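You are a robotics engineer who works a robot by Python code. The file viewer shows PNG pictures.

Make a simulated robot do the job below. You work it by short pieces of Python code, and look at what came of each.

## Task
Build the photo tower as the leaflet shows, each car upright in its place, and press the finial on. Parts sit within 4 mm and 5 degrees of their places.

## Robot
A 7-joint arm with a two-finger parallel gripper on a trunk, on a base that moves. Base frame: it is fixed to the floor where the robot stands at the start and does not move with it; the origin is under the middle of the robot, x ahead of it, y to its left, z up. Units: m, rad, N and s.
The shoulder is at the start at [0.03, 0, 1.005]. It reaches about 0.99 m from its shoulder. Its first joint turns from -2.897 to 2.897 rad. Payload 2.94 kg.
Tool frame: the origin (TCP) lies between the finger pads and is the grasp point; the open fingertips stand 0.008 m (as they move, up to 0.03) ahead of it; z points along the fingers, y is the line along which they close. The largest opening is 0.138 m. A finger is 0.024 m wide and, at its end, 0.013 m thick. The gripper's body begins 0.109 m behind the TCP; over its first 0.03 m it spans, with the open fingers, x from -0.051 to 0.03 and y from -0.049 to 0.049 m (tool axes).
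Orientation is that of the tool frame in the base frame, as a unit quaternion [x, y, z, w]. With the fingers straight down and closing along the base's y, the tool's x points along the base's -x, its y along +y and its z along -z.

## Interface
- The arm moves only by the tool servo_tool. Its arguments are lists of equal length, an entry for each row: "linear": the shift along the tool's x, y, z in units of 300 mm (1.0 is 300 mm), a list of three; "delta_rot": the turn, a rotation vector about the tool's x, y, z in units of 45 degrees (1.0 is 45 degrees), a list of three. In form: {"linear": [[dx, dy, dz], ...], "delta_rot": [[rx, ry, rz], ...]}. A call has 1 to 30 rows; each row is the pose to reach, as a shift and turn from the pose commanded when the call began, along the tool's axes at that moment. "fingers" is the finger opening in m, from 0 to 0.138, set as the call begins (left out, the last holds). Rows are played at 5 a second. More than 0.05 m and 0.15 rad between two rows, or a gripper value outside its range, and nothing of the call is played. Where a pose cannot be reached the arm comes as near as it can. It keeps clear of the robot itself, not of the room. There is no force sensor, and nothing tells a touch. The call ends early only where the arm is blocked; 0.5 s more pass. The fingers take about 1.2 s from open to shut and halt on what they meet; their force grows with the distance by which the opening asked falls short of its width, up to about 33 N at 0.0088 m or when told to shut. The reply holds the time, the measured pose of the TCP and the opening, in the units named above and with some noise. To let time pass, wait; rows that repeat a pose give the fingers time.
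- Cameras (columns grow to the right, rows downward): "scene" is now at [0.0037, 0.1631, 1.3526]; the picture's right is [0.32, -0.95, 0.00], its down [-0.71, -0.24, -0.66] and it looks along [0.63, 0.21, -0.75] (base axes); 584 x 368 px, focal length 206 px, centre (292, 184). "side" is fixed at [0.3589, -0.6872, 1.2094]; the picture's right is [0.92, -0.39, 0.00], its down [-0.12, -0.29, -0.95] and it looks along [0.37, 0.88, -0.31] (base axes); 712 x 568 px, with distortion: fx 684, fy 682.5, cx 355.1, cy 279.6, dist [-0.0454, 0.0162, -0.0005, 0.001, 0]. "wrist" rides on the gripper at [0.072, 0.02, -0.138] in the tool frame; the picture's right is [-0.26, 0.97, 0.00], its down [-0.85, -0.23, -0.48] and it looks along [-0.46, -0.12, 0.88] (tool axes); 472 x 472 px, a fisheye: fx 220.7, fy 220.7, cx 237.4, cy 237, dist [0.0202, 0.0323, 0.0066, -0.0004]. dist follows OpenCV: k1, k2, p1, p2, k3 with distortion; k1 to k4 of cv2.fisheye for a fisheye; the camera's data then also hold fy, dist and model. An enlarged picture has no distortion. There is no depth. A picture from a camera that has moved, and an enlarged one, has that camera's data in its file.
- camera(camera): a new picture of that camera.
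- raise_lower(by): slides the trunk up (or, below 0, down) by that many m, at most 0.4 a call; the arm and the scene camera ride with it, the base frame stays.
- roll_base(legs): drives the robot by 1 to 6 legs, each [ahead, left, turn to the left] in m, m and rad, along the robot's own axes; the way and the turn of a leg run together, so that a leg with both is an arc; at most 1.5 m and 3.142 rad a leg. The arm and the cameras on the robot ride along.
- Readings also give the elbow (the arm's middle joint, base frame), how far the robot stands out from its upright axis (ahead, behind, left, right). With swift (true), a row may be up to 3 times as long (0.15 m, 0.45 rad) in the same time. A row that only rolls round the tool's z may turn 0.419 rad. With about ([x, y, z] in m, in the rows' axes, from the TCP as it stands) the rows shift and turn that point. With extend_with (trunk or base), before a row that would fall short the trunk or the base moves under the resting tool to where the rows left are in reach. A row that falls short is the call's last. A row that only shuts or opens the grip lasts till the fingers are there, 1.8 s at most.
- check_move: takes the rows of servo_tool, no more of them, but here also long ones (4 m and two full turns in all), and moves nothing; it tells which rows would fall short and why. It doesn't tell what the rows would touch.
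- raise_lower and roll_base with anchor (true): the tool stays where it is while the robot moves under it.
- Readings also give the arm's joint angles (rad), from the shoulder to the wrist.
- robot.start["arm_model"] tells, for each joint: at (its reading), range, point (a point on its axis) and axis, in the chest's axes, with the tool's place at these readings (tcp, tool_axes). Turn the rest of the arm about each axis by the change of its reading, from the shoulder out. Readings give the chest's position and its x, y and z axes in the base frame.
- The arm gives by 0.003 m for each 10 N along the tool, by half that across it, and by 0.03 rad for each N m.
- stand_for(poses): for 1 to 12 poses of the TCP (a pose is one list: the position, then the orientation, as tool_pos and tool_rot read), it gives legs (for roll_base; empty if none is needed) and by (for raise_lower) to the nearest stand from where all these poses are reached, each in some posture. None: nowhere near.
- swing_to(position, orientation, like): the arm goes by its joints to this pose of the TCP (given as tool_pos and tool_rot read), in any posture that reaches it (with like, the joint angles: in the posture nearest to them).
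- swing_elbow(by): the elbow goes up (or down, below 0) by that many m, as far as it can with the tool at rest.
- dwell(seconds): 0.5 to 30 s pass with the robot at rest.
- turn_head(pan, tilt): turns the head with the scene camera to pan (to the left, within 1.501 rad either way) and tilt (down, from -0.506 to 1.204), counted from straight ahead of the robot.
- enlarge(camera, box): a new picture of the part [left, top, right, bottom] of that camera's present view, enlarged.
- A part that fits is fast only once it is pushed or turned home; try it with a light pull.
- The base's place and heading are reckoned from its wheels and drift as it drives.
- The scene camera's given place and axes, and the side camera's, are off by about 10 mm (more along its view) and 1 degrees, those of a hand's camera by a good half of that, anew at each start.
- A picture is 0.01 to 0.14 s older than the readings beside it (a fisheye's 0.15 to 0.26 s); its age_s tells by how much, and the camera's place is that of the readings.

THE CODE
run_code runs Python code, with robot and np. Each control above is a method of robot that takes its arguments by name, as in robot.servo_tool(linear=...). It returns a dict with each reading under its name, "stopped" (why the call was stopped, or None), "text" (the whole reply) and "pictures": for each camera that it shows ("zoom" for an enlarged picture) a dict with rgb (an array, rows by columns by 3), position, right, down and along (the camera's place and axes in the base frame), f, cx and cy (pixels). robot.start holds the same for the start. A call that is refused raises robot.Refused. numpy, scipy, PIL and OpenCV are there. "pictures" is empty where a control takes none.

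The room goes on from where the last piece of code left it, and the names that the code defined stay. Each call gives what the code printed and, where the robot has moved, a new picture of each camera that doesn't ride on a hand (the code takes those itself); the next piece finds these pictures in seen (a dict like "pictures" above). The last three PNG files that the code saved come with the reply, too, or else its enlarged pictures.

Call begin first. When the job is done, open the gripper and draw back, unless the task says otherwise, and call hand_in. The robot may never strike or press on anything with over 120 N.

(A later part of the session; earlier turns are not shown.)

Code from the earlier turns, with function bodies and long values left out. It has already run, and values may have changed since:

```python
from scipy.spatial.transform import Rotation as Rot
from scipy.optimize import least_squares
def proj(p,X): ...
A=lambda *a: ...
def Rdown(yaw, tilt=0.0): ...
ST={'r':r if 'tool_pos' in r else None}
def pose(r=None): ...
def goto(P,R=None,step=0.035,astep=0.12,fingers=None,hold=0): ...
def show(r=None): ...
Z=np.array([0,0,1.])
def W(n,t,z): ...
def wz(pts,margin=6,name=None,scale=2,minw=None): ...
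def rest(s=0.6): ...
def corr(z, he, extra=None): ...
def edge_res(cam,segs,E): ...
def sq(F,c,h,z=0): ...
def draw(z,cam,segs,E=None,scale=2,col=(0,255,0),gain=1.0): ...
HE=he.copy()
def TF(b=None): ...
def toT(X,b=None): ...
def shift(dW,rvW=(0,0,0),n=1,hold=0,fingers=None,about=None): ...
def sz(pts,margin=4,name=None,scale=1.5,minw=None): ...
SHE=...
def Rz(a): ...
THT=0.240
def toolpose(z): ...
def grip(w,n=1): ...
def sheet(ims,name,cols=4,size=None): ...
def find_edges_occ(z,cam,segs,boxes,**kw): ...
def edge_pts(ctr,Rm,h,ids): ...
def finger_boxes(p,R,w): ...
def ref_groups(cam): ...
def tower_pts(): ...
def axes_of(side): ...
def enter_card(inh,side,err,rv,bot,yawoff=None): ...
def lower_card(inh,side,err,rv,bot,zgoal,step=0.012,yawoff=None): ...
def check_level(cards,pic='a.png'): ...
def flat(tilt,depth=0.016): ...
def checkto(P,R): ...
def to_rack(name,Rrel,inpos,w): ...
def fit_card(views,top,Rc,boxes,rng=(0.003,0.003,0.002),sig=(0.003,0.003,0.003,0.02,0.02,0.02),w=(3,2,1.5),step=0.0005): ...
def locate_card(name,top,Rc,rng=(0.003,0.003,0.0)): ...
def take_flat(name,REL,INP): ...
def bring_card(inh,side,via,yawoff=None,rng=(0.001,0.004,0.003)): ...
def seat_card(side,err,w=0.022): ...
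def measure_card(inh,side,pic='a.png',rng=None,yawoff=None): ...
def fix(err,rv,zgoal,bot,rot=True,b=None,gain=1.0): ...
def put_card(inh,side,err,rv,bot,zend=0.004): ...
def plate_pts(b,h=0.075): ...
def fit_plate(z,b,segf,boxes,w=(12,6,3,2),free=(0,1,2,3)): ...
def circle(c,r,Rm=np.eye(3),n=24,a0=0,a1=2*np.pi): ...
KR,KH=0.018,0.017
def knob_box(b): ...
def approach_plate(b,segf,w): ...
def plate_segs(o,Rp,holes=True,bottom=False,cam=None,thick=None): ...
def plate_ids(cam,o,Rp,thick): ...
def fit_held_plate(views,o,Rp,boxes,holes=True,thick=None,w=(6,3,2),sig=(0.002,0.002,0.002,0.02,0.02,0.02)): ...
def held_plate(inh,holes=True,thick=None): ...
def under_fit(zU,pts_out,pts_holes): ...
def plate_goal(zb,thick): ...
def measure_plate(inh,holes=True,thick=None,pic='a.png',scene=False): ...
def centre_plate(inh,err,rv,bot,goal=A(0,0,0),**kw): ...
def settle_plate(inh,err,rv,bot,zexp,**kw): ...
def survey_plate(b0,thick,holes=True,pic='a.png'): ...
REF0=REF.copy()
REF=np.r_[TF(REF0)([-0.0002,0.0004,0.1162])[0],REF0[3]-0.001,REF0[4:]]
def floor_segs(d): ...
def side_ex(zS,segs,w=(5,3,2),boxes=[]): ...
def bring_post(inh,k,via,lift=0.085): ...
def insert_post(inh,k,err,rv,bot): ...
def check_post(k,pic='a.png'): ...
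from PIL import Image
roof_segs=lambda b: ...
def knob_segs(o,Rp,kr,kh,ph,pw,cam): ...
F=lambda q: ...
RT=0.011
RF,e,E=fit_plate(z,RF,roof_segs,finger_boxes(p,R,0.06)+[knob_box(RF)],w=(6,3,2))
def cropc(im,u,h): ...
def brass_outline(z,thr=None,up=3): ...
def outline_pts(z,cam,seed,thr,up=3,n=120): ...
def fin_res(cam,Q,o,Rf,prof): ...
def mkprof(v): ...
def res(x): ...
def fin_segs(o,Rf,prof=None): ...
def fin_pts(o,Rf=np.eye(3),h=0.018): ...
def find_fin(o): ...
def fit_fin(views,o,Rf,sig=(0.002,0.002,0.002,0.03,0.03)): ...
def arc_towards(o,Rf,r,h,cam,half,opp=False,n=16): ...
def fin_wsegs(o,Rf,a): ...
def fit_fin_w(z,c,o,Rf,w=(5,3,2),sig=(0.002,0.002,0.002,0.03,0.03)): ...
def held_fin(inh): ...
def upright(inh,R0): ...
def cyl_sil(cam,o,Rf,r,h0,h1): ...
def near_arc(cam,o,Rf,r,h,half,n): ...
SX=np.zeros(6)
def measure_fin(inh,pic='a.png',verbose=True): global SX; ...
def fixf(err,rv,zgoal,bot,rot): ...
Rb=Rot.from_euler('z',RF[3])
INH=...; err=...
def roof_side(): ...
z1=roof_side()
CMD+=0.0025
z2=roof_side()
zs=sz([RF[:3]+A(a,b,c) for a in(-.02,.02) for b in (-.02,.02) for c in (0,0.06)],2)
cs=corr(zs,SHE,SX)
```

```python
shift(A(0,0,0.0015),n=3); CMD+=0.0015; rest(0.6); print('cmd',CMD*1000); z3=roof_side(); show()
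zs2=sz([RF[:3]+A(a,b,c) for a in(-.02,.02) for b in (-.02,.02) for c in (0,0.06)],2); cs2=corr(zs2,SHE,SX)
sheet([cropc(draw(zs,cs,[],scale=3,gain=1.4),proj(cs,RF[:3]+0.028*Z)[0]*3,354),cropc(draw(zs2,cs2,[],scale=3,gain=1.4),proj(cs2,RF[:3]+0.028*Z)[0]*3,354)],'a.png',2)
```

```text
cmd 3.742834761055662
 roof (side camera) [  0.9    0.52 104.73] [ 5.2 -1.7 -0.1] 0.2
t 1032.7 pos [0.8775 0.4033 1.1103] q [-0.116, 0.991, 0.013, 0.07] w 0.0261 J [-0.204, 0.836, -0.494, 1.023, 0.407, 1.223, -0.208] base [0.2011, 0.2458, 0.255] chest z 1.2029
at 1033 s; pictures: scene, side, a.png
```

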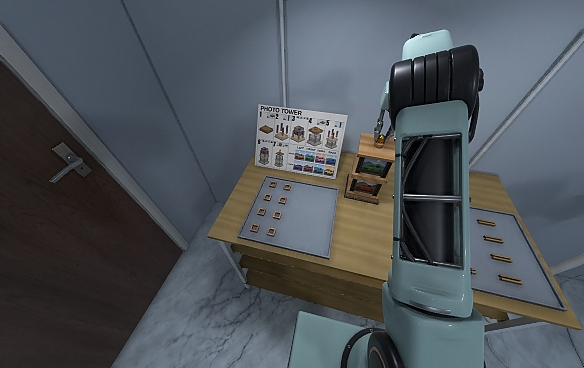

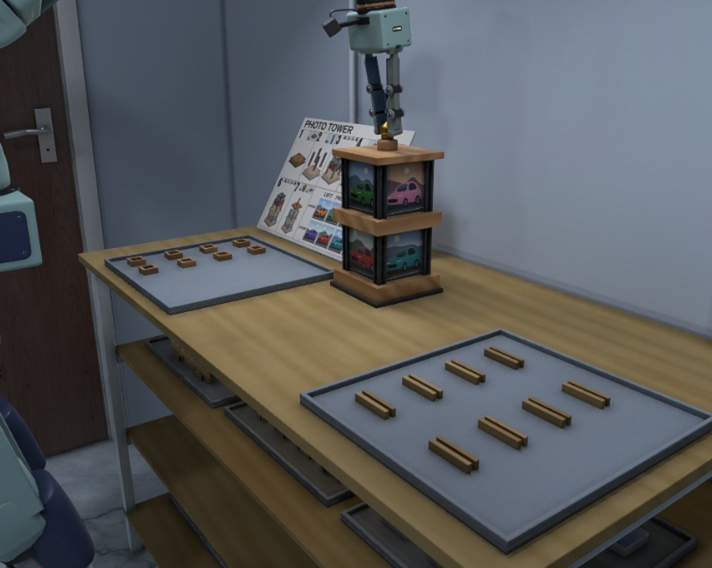

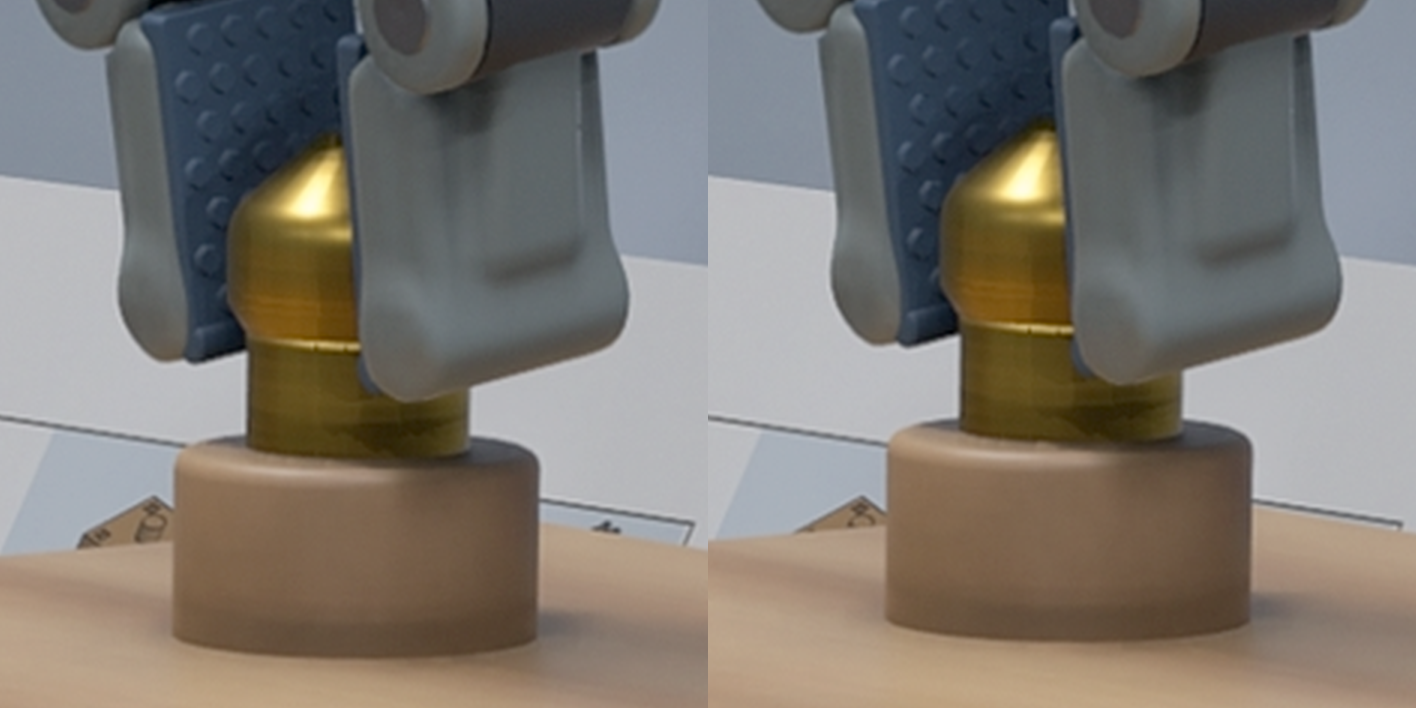

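```python
Rb=Rot.from_euler('z',RF[3])
shift(A(0,0,-0.0045),n=6); CMD-=0.0045; rest(0.5); roof_side()
INH,err,rv,bot=measure_fin(INH,pic=None)
for k in range(3):
    r=shift(Rb.apply([0.0003,0,-0.003]),n=4); CMD-=0.003; rest(0.5)
    INH,err,rv,bot=measure_fin(INH); print('   commanded',round(CMD*1000,1),'force about',round((err[2]-CMD)/0.0003,0),r.get('stopped')); roof_side()
    if r.get('stopped'): break
show()
```

```text
roof (side camera) [ -0.58   1.47 102.76] [ 3.  -3.5  0.4] 0.18
 foot mm [ 0.19  0.18 -0.17] tilt [ 3.5 14. ] | knob [0.15 0.04] in hand [ 1.63  0.77 37.38] fit [0.05 0.57 0.51] tcp z 1109.6
 foot mm [-0.03  0.04  0.45] tilt [-0.3  2.5] | knob [ 0.15 -0.04] in hand [ 1.78  0.72 36.73] fit [0.06 0.45 0.3 ] tcp z 1109.6
   commanded -3.8 force about 14.0 None
 roof (side camera) [  0.14   1.23 102.68] [ 3.2 -3.7  0.7] 0.18
 foot mm [0.03 0.08 0.3 ] tilt [3.1 6.5] | knob [ 0.17 -0.04] in hand [ 1.78  0.77 36.88] fit [0.06 0.48 0.43] tcp z 1109.6
   commanded -6.8 force about 24.0 None
 roof (side camera) [  0.67   1.18 102.67] [ 3.1 -3.6  0. ] 0.18
 foot mm [-0.04  0.02  0.48] tilt [0.8 2.5] | knob [ 0.17 -0.06] in hand [ 1.88  0.73 36.66] fit [0.06 0.5  0.31] tcp z 1109.5
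   commanded -9.8 force about 34.0 None
 roof (side camera) [  0.54   0.85 102.64] [ 3.2 -3.8  0.7] 0.19
t 1038.9 pos [0.8774 0.4029 1.1086] q [-0.116, 0.99, 0.013, 0.074] w 0.0261 J [-0.206, 0.834, -0.49, 1.037, 0.407, 1.204, -0.211] base [0.2011, 0.2458, 0.255] chest z 1.2034
at 1039 s; pictures: scene, side, a.png
```

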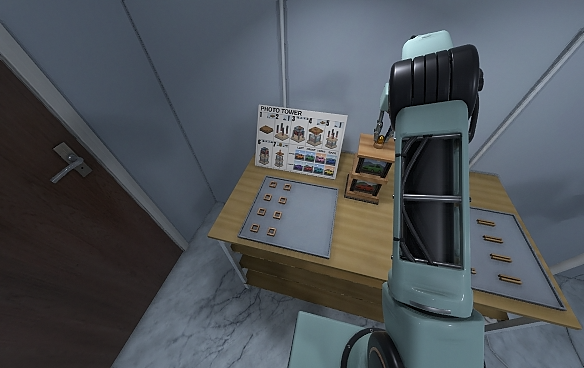

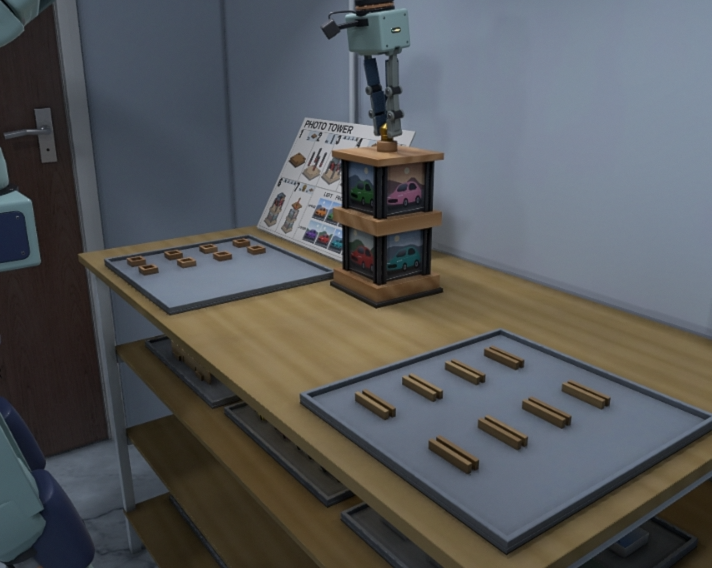

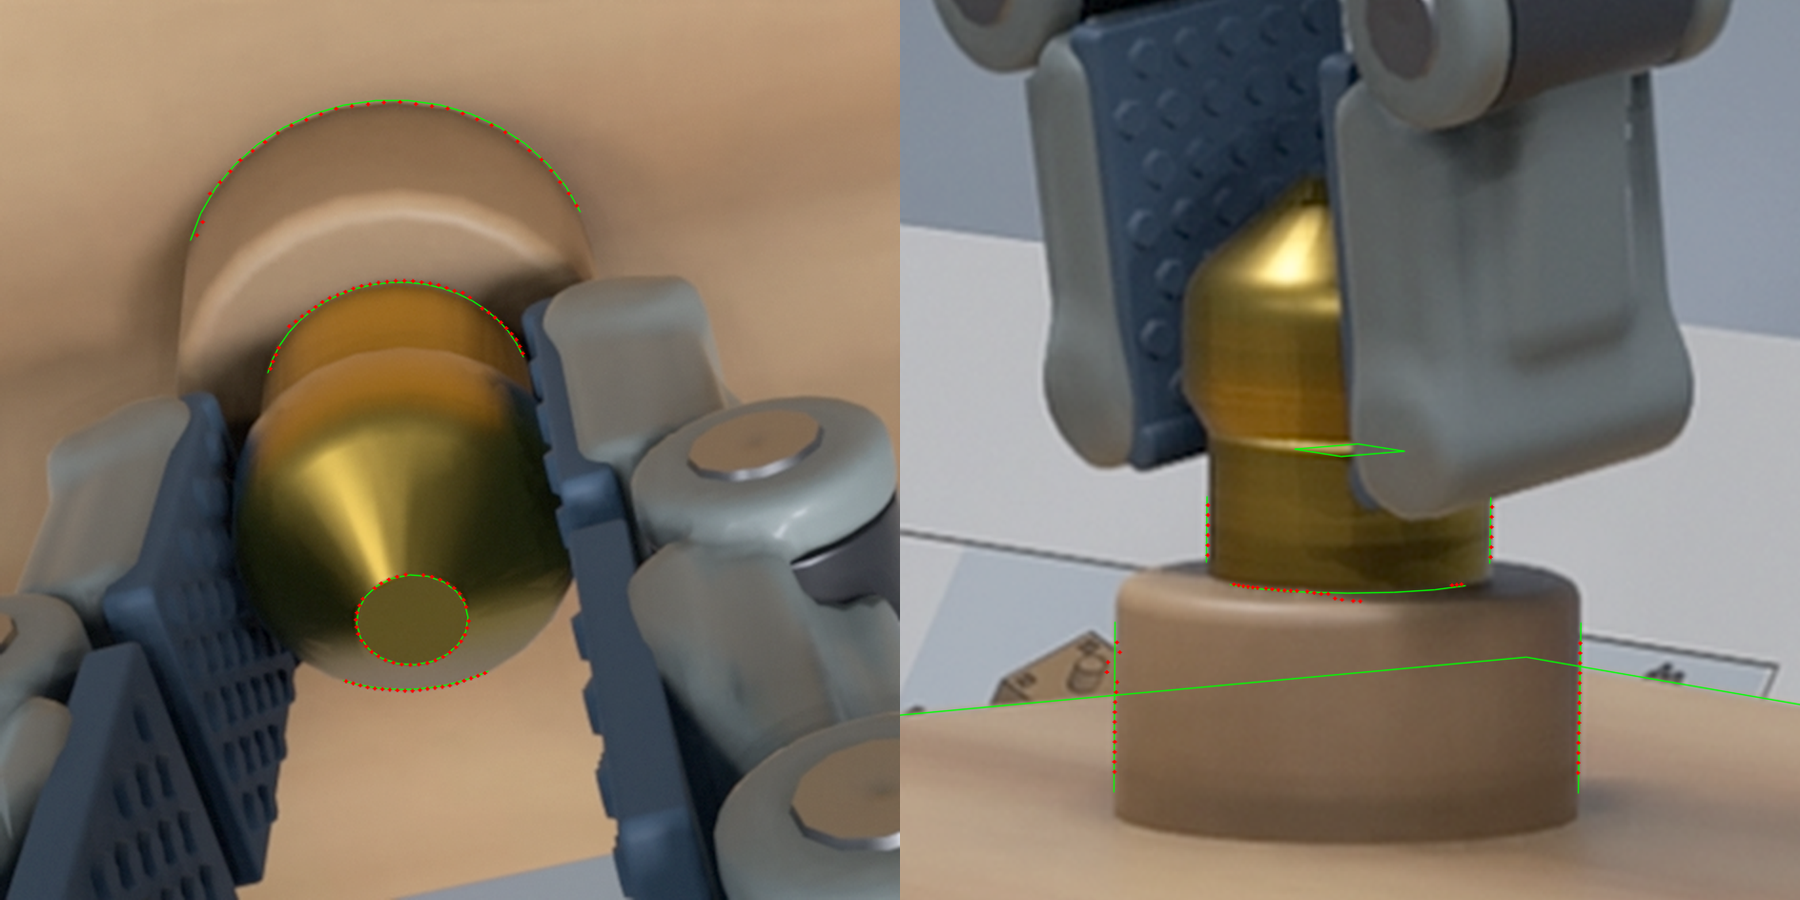

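```python
shift(Rb.apply([-0.0009,0,0.0095]),n=8); CMD+=0.0095; rest(0.6); roof_side()
grip(0.06); rest(0.6); shift(A(0,0,0.025),n=5); shift(A(0,0,0.035),n=2); rest(0.6)
roof_side(); show()
zs=sz([RF[:3]+A(a,b,c) for a in(-.02,.02) for b in (-.02,.02) for c in (0,0.06)],2); cs=corr(zs,SHE,SX)
zt=sz([W(0.951+a,0.178+b,c) for a in(-.08,.08) for b in (-.08,.08) for c in (0.80,1.11)],2)
sheet([cropc(draw(zs,cs,[],scale=3,gain=1.4),proj(cs,RF[:3]+0.028*Z)[0]*3,400),draw(zt,cs,[],scale=1.41,gain=1.4)],'a.png',2)
```

```text
roof (side camera) [  0.31   1.12 102.69] [ 3.1 -3.6  0.3] 0.18
 roof (side camera) [  0.47   1.18 102.7 ] [ 3.  -3.7  0.6] 0.17
t 1045.6 pos [0.8783 0.4024 1.1675] q [-0.117, 0.99, 0.013, 0.072] w 0.0598 J [-0.18, 0.815, -0.49, 0.89, 0.384, 1.361, -0.176] base [0.2011, 0.2458, 0.255] chest z 1.204
at 1046 s; pictures: scene, side, a.png
```

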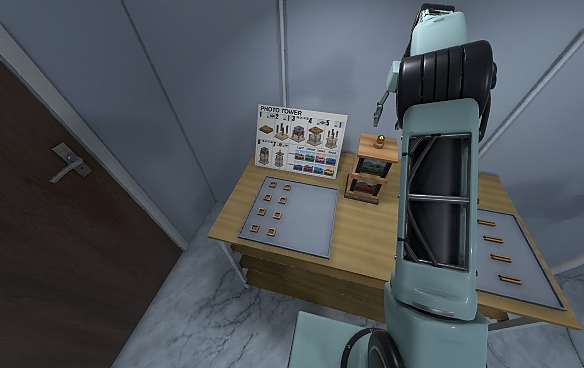

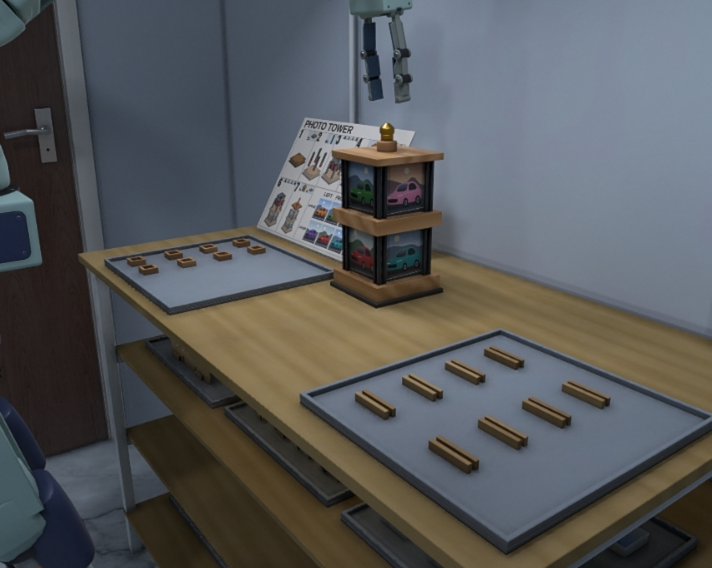

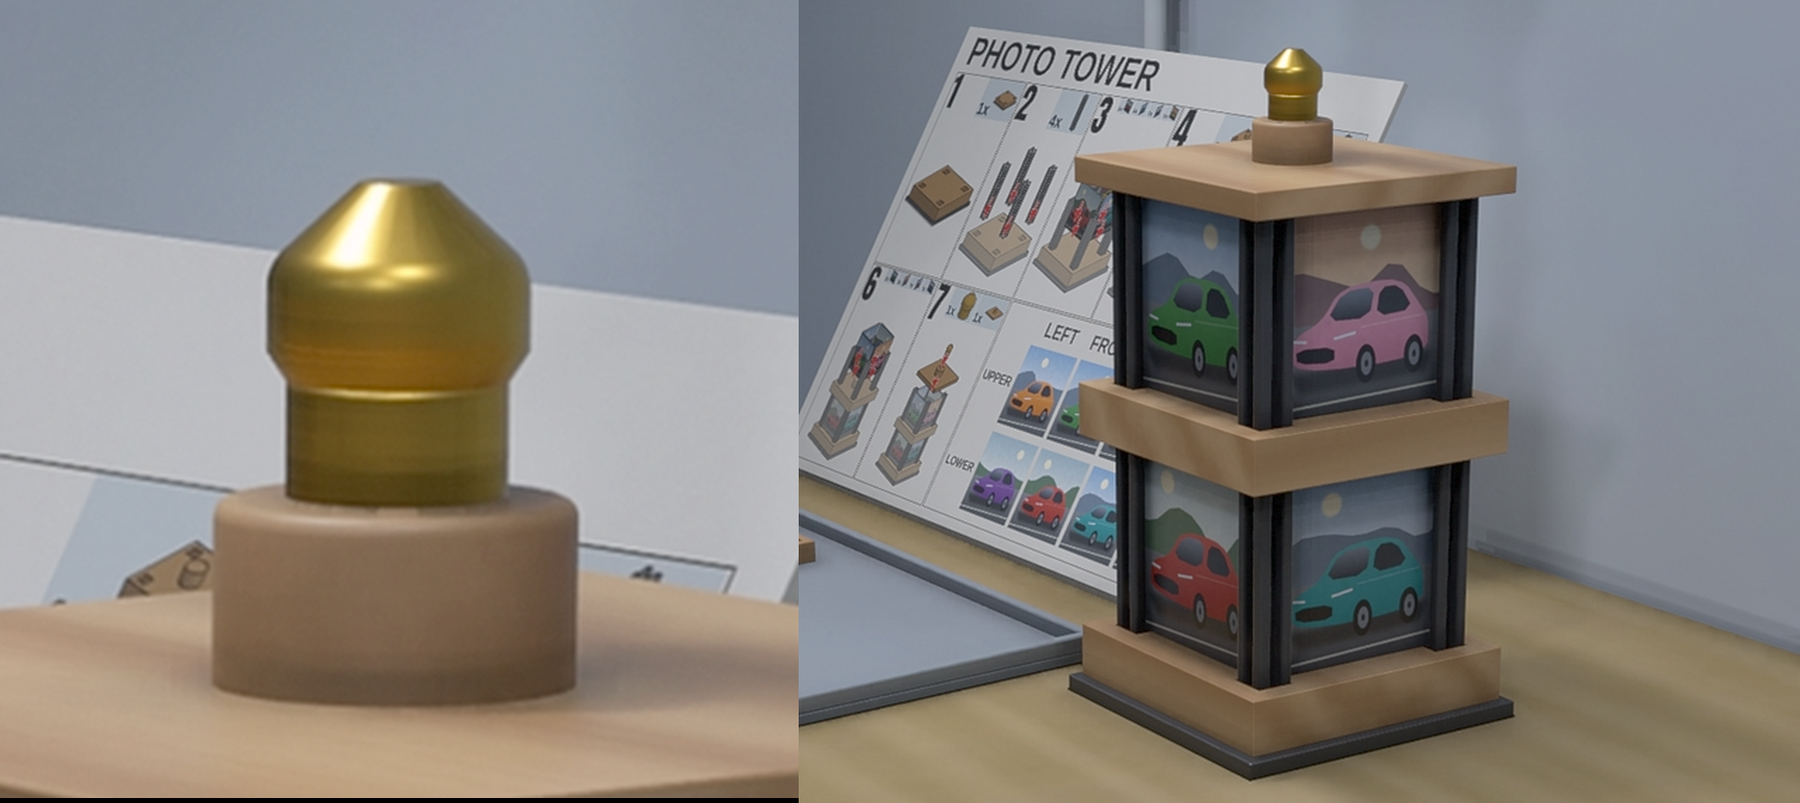

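```python
goto(W(0.78,0.20,1.17),step=0.03)
Rl=Rdown(THT-np.radians(50),np.radians(35)); Pl=W(0.79,0.36,1.03)
print(checkto(W(0.77,0.35,1.12),Rl))
goto(W(0.77,0.35,1.12),Rl,step=0.025,astep=0.08,fingers=0.11); print(checkto(Pl,Rl)); goto(Pl,Rl,step=0.02); rest(0.6); show()
TP=[W(0.951+a,0.178+b,c) for a in(-.08,.08) for b in (-.08,.08) for c in (0.80,1.11)]
zl=wz(TP,2)
# plates against the base, all in one side picture
zt=sz(TP,2); ct=corr(zt,SHE); out=[]
for nm,b,th in (('base',REF0,0.022),('mid',REF,0.024),('roof',RF,RT)):
    up=[(REF0[:3]+0.046*Z,Rz(REF0[3]),A(0.059,0.059,0.046)),(REF[:3]+0.046*Z,Rz(REF[3]),A(0.059,0.059,0.046)),(RF[:3]+0.025*Z,np.eye(3),A(KR,KR,0.025))]
    segs=lambda x: sq(TF(np.r_[b[:3]+Rz(REF0[3])@A(x[0],x[1],x[2]),b[3]+x[3],b[4:]]),[0,0],0.0697)
    x=np.zeros(4)
    for ww in (5,3,2):
        E=find_edges_occ(zt,ct,segs(x),up,w=ww,K=16,thr=2.5,trim=0.05,prior=ww*0.8)
        x=least_squares(lambda v: np.r_[edge_res(ct,segs(v),E),0.3*v/A(0.002,0.002,0.002,0.02)],x,x_scale=0.001,loss='soft_l1',f_scale=0.3).x
    print(nm,'top centre in base frame mm',np.round((toT(b[:3],REF0)+x[:3])*1000,1),'yaw mrad',round((b[3]+x[3]-REF0[3])*1000,1)); out+=segs(x)
sheet([draw(zl,corr(zl,HE),[],gain=1.5,scale=1.8),draw(zt,ct,out,scale=1.5,gain=1.4)],'a.png',2)
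```

```text
every row is in reach
every row is in reach
t 1052.3 pos [0.6777 0.5397 1.0303] q [0.295, 0.907, -0.094, 0.284] w 0.1096 J [-1.171, 0.747, -0.773, 1.773, -0.171, 0.717, 1.58] base [0.2011, 0.2458, 0.255] chest z 1.2025
base top centre in base frame mm [ 0.4 -0.1 -0.8] yaw mrad -2.0
mid top centre in base frame mm [ -2.2   1.1 116.4] yaw mrad -1.1
roof top centre in base frame mm [ -7.8  -8.5 220.7] yaw mrad 2.9
at 1052 s; pictures: scene, side, a.png
```

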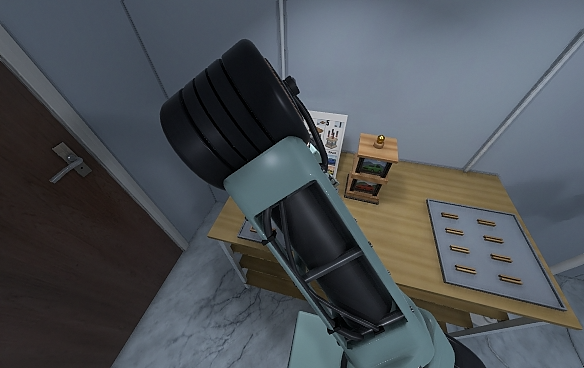

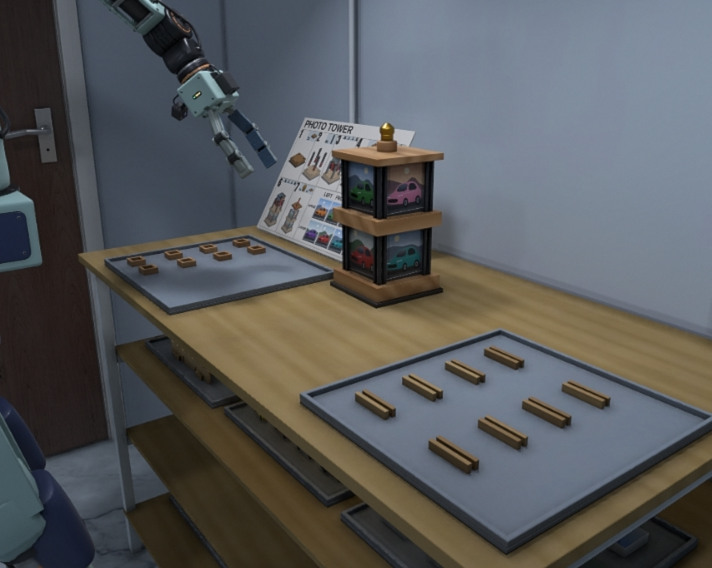

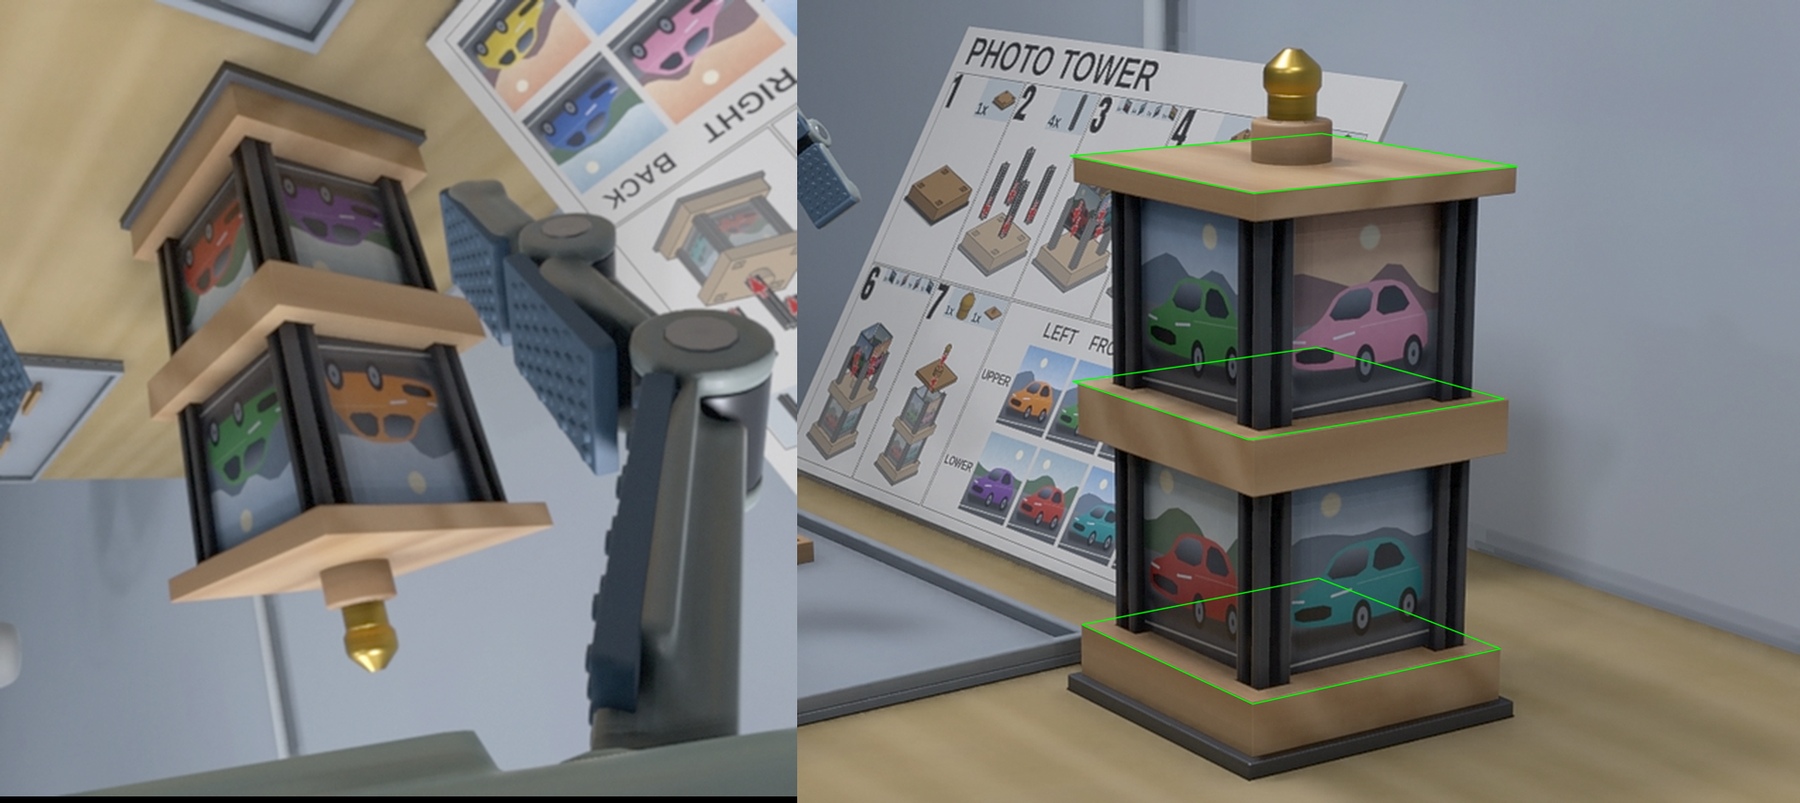

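```python
p,R=toolpose(zl); fb=finger_boxes(p,R,0.11)
PL=[(REF0,0.022),(REF,0.024),(RF,RT)]
core=[(REF0[:3]+0.046*Z,Rz(REF0[3]),A(0.059,0.059,0.046)),(REF[:3]+0.046*Z,Rz(REF[3]),A(0.059,0.059,0.046)),(RF[:3]+0.025*Z,np.eye(3),A(KR,KR,0.025))]
pbox=[(b[:3]-Z*t/2,Rz(b[3]),A(0.07,0.07,t/2)) for b,t in PL]
def cams(x): return corr(zl,HE,x[:6]),corr(zt,SHE,x[6:12])
IDS=[[plate_ids(c,b[:3],Rz(b[3]),t) for b,t in PL] for c in cams(np.zeros(20))]
def psegs(x,v,k):
    b,t=PL[k]; d=np.zeros(4) if k==0 else x[8+4*k:12+4*k]
    o=b[:3]+Rz(REF0[3])@d[:3]; Rp=Rz(b[3]+d[3])
    if k==0: return sq(TF(b),[0,0],0.0698)
    return edge_pts(o-Z*t/2,Rp,A(0.0698,0.0698,t/2),IDS[v][k])
x=np.zeros(20); sg=np.r_[[0.002]*3,[0.004]*3,[0.001]*3,[0.002]*3,[0.01,0.01,0.01,0.05]*2]
for ww in (6,3,2):
    C=cams(x); Es={(v,k):find_edges_occ((zl,zt)[v],C[v],psegs(x,v,k),fb+core+[q for j,q in enumerate(pbox) if j!=k],w=ww,K=12,thr=3,trim=0.08,prior=ww*0.8) for v in (0,1) for k in range(3)}
    def res(y):
        C=cams(y); return np.r_[np.concatenate([edge_res(C[v],psegs(y,v,k),E) for (v,k),E in Es.items()]),0.5*y/sg]
    s=least_squares(res,x,x_scale=0.001,loss='soft_l1',f_scale=0.4); x=s.x
print('median px',np.median(np.abs(s.fun[:-20])),{k:len(v) for k,v in Es.items()},'cam corr',np.round(x[:12]*1000,1))
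for k,nm in ((1,'mid'),(2,'roof')): print(nm,np.round((toT(PL[k][0][:3],REF0)+x[8+4*k:11+4*k])*1000,1),'yaw mrad',round((PL[k][0][3]+x[11+4*k]-REF0[3])*1000,1))
C=cams(x)
sheet([draw(zl,C[0],[q for k in range(3) for q in psegs(x,0,k)],gain=1.5,scale=1.8),draw(zt,C[1],[q for k in range(3) for q in psegs(x,1,k)],scale=1.5,gain=1.4)],'a.png',2)
```

```text
median px 0.16486937810493307 {(0, 0): 26, (0, 1): 63, (0, 2): 91, (1, 0): 27, (1, 1): 77, (1, 2): 93} cam corr [ 1.7  2.1  0.1  3.5 -2.4 -0.   0.1 -3.7 -1.6 -2.5 -0.3  0.2]
mid [ -0.2   0.3 116.4] yaw mrad 2.5
roof [ -0.7   0.5 219.9] yaw mrad 8.4
at 1052 s; pictures: a.png
```

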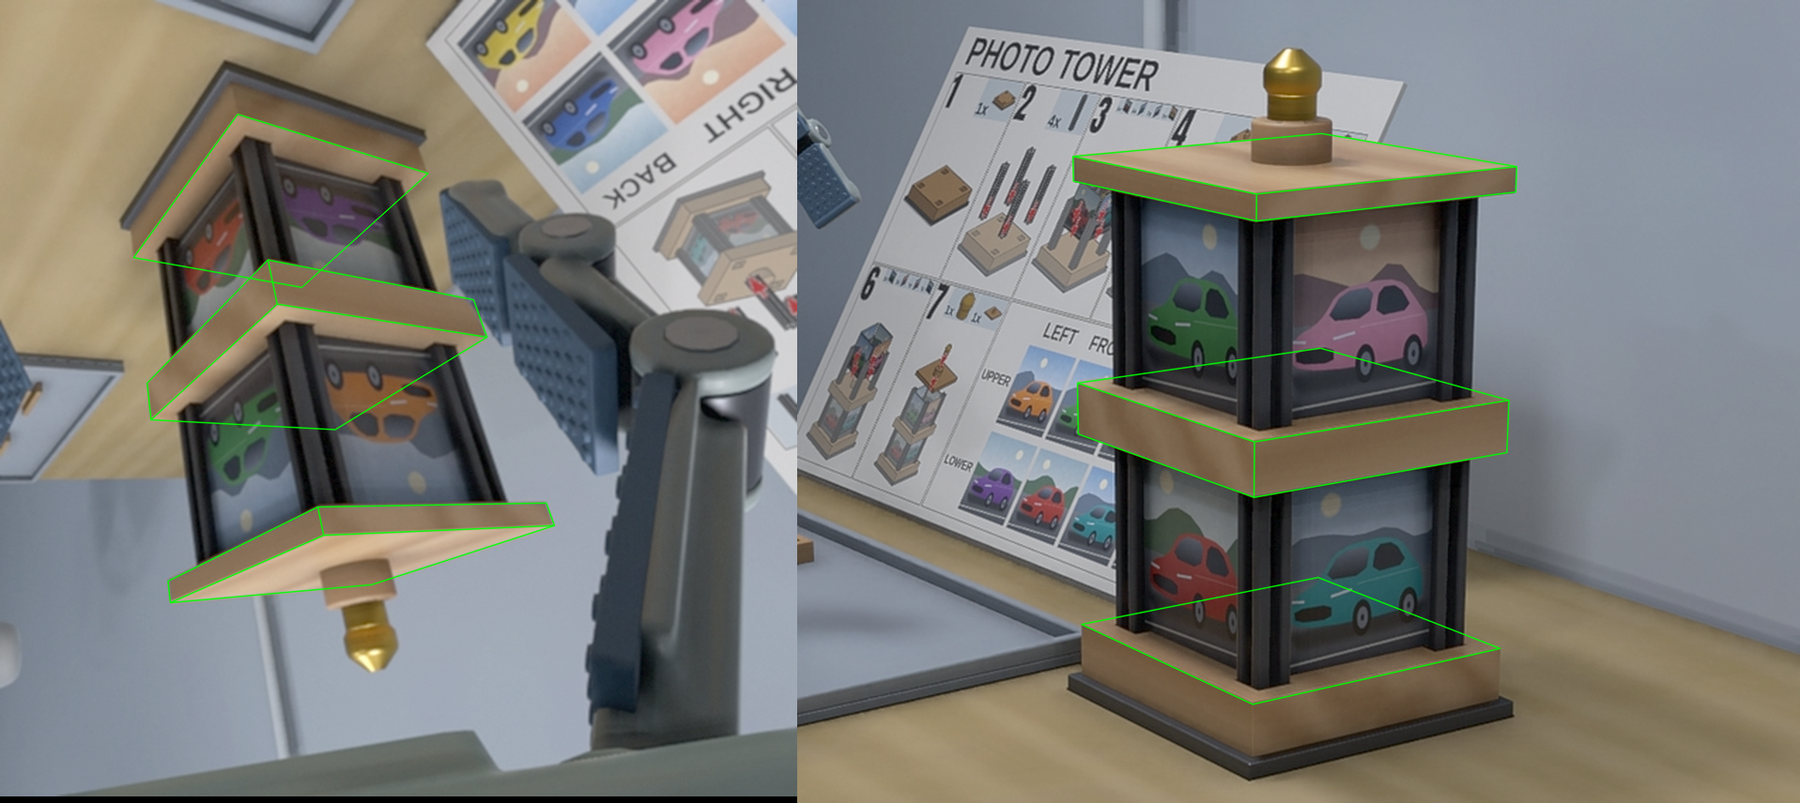

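```python
goto(W(0.74,0.30,1.13),step=0.025)
Pe=W(0.70,-0.08,1.13); Re=Rdown(THT,np.radians(15)); print(checkto(Pe,Re))
goto(Pe,Re,step=0.025,astep=0.08,fingers=0.12); rest(3); show()
zc=robot.enlarge(camera='scene',box=[245,95,415,205])['pictures']['zoom']
zt2=sz(TP,2)
print('tower picture change',np.abs(zt2['rgb'][:,250:520].astype(float)-zt['rgb'][:,250:520]).mean())
Image.fromarray(zc['rgb']).resize((1460,920),Image.LANCZOS).save('a.png')
```

```text
every row is in reach
t 1060.6 pos [0.7023 0.0936 1.1284] q [-0.122, 0.984, 0.017, 0.132] w 0.1203 J [-0.035, 0.358, -0.852, 1.857, 0.574, 0.916, -1.073] base [0.2011, 0.2458, 0.255] chest z 1.2026
tower picture change 6.001697260599771
at 1061 s; pictures: scene, side, a.png
```

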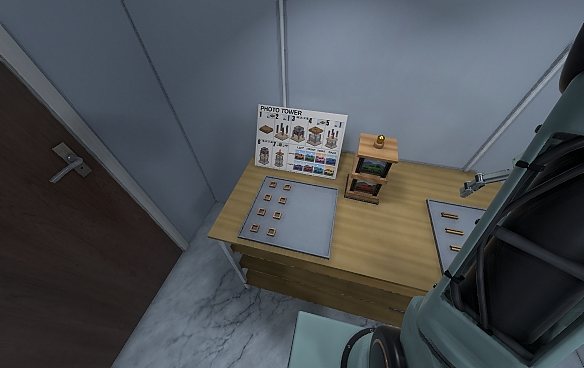

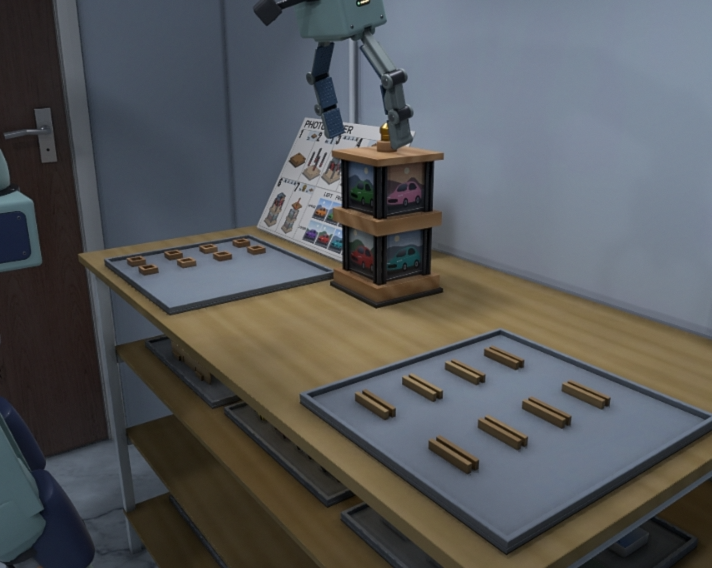

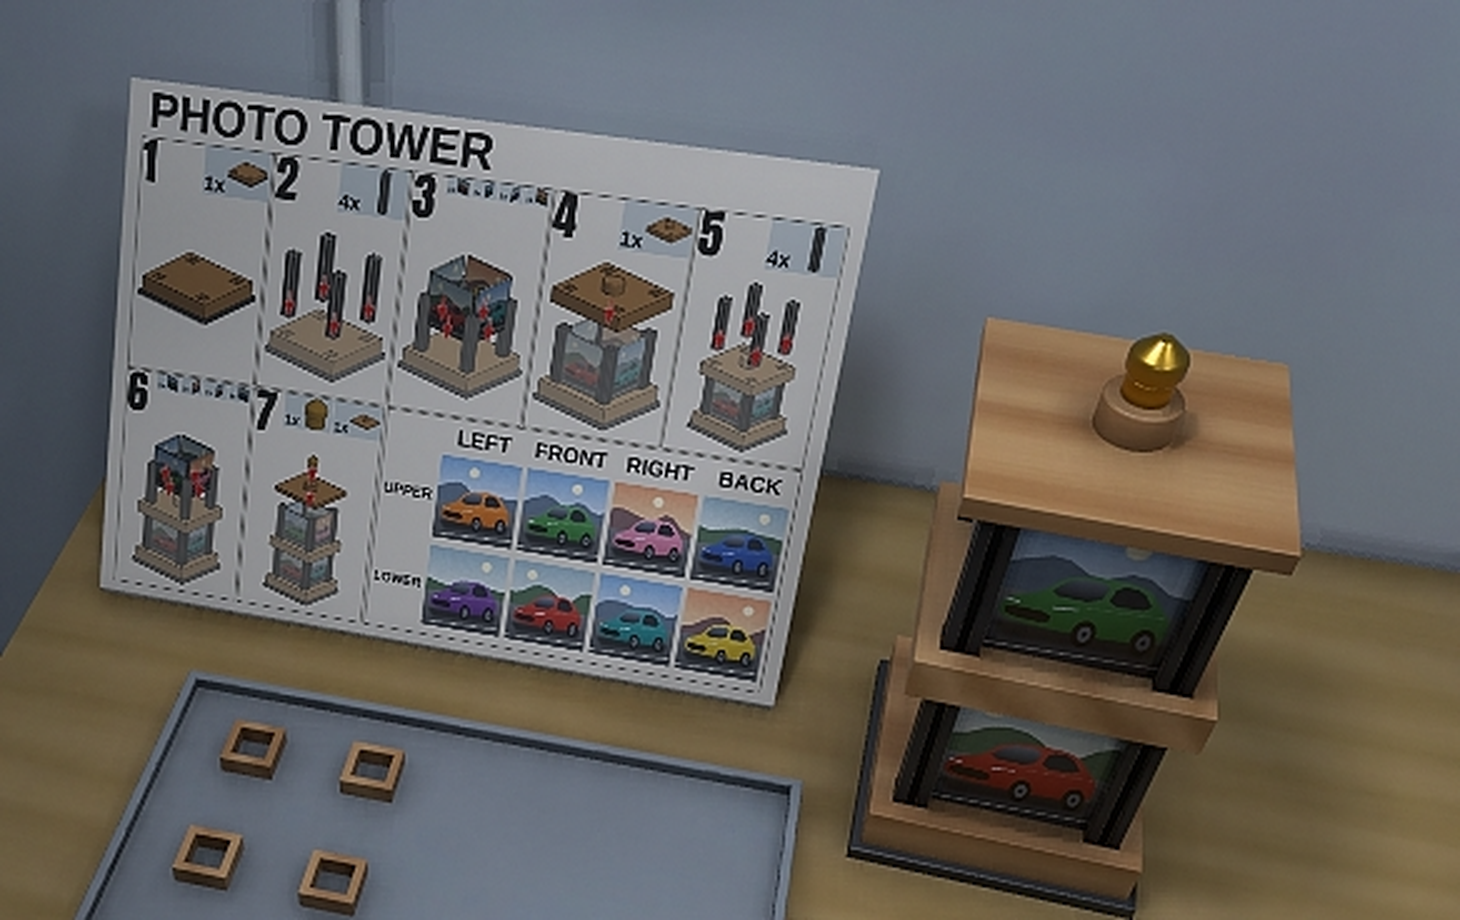

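Request:
hand_in()

```text
Handed in.
```

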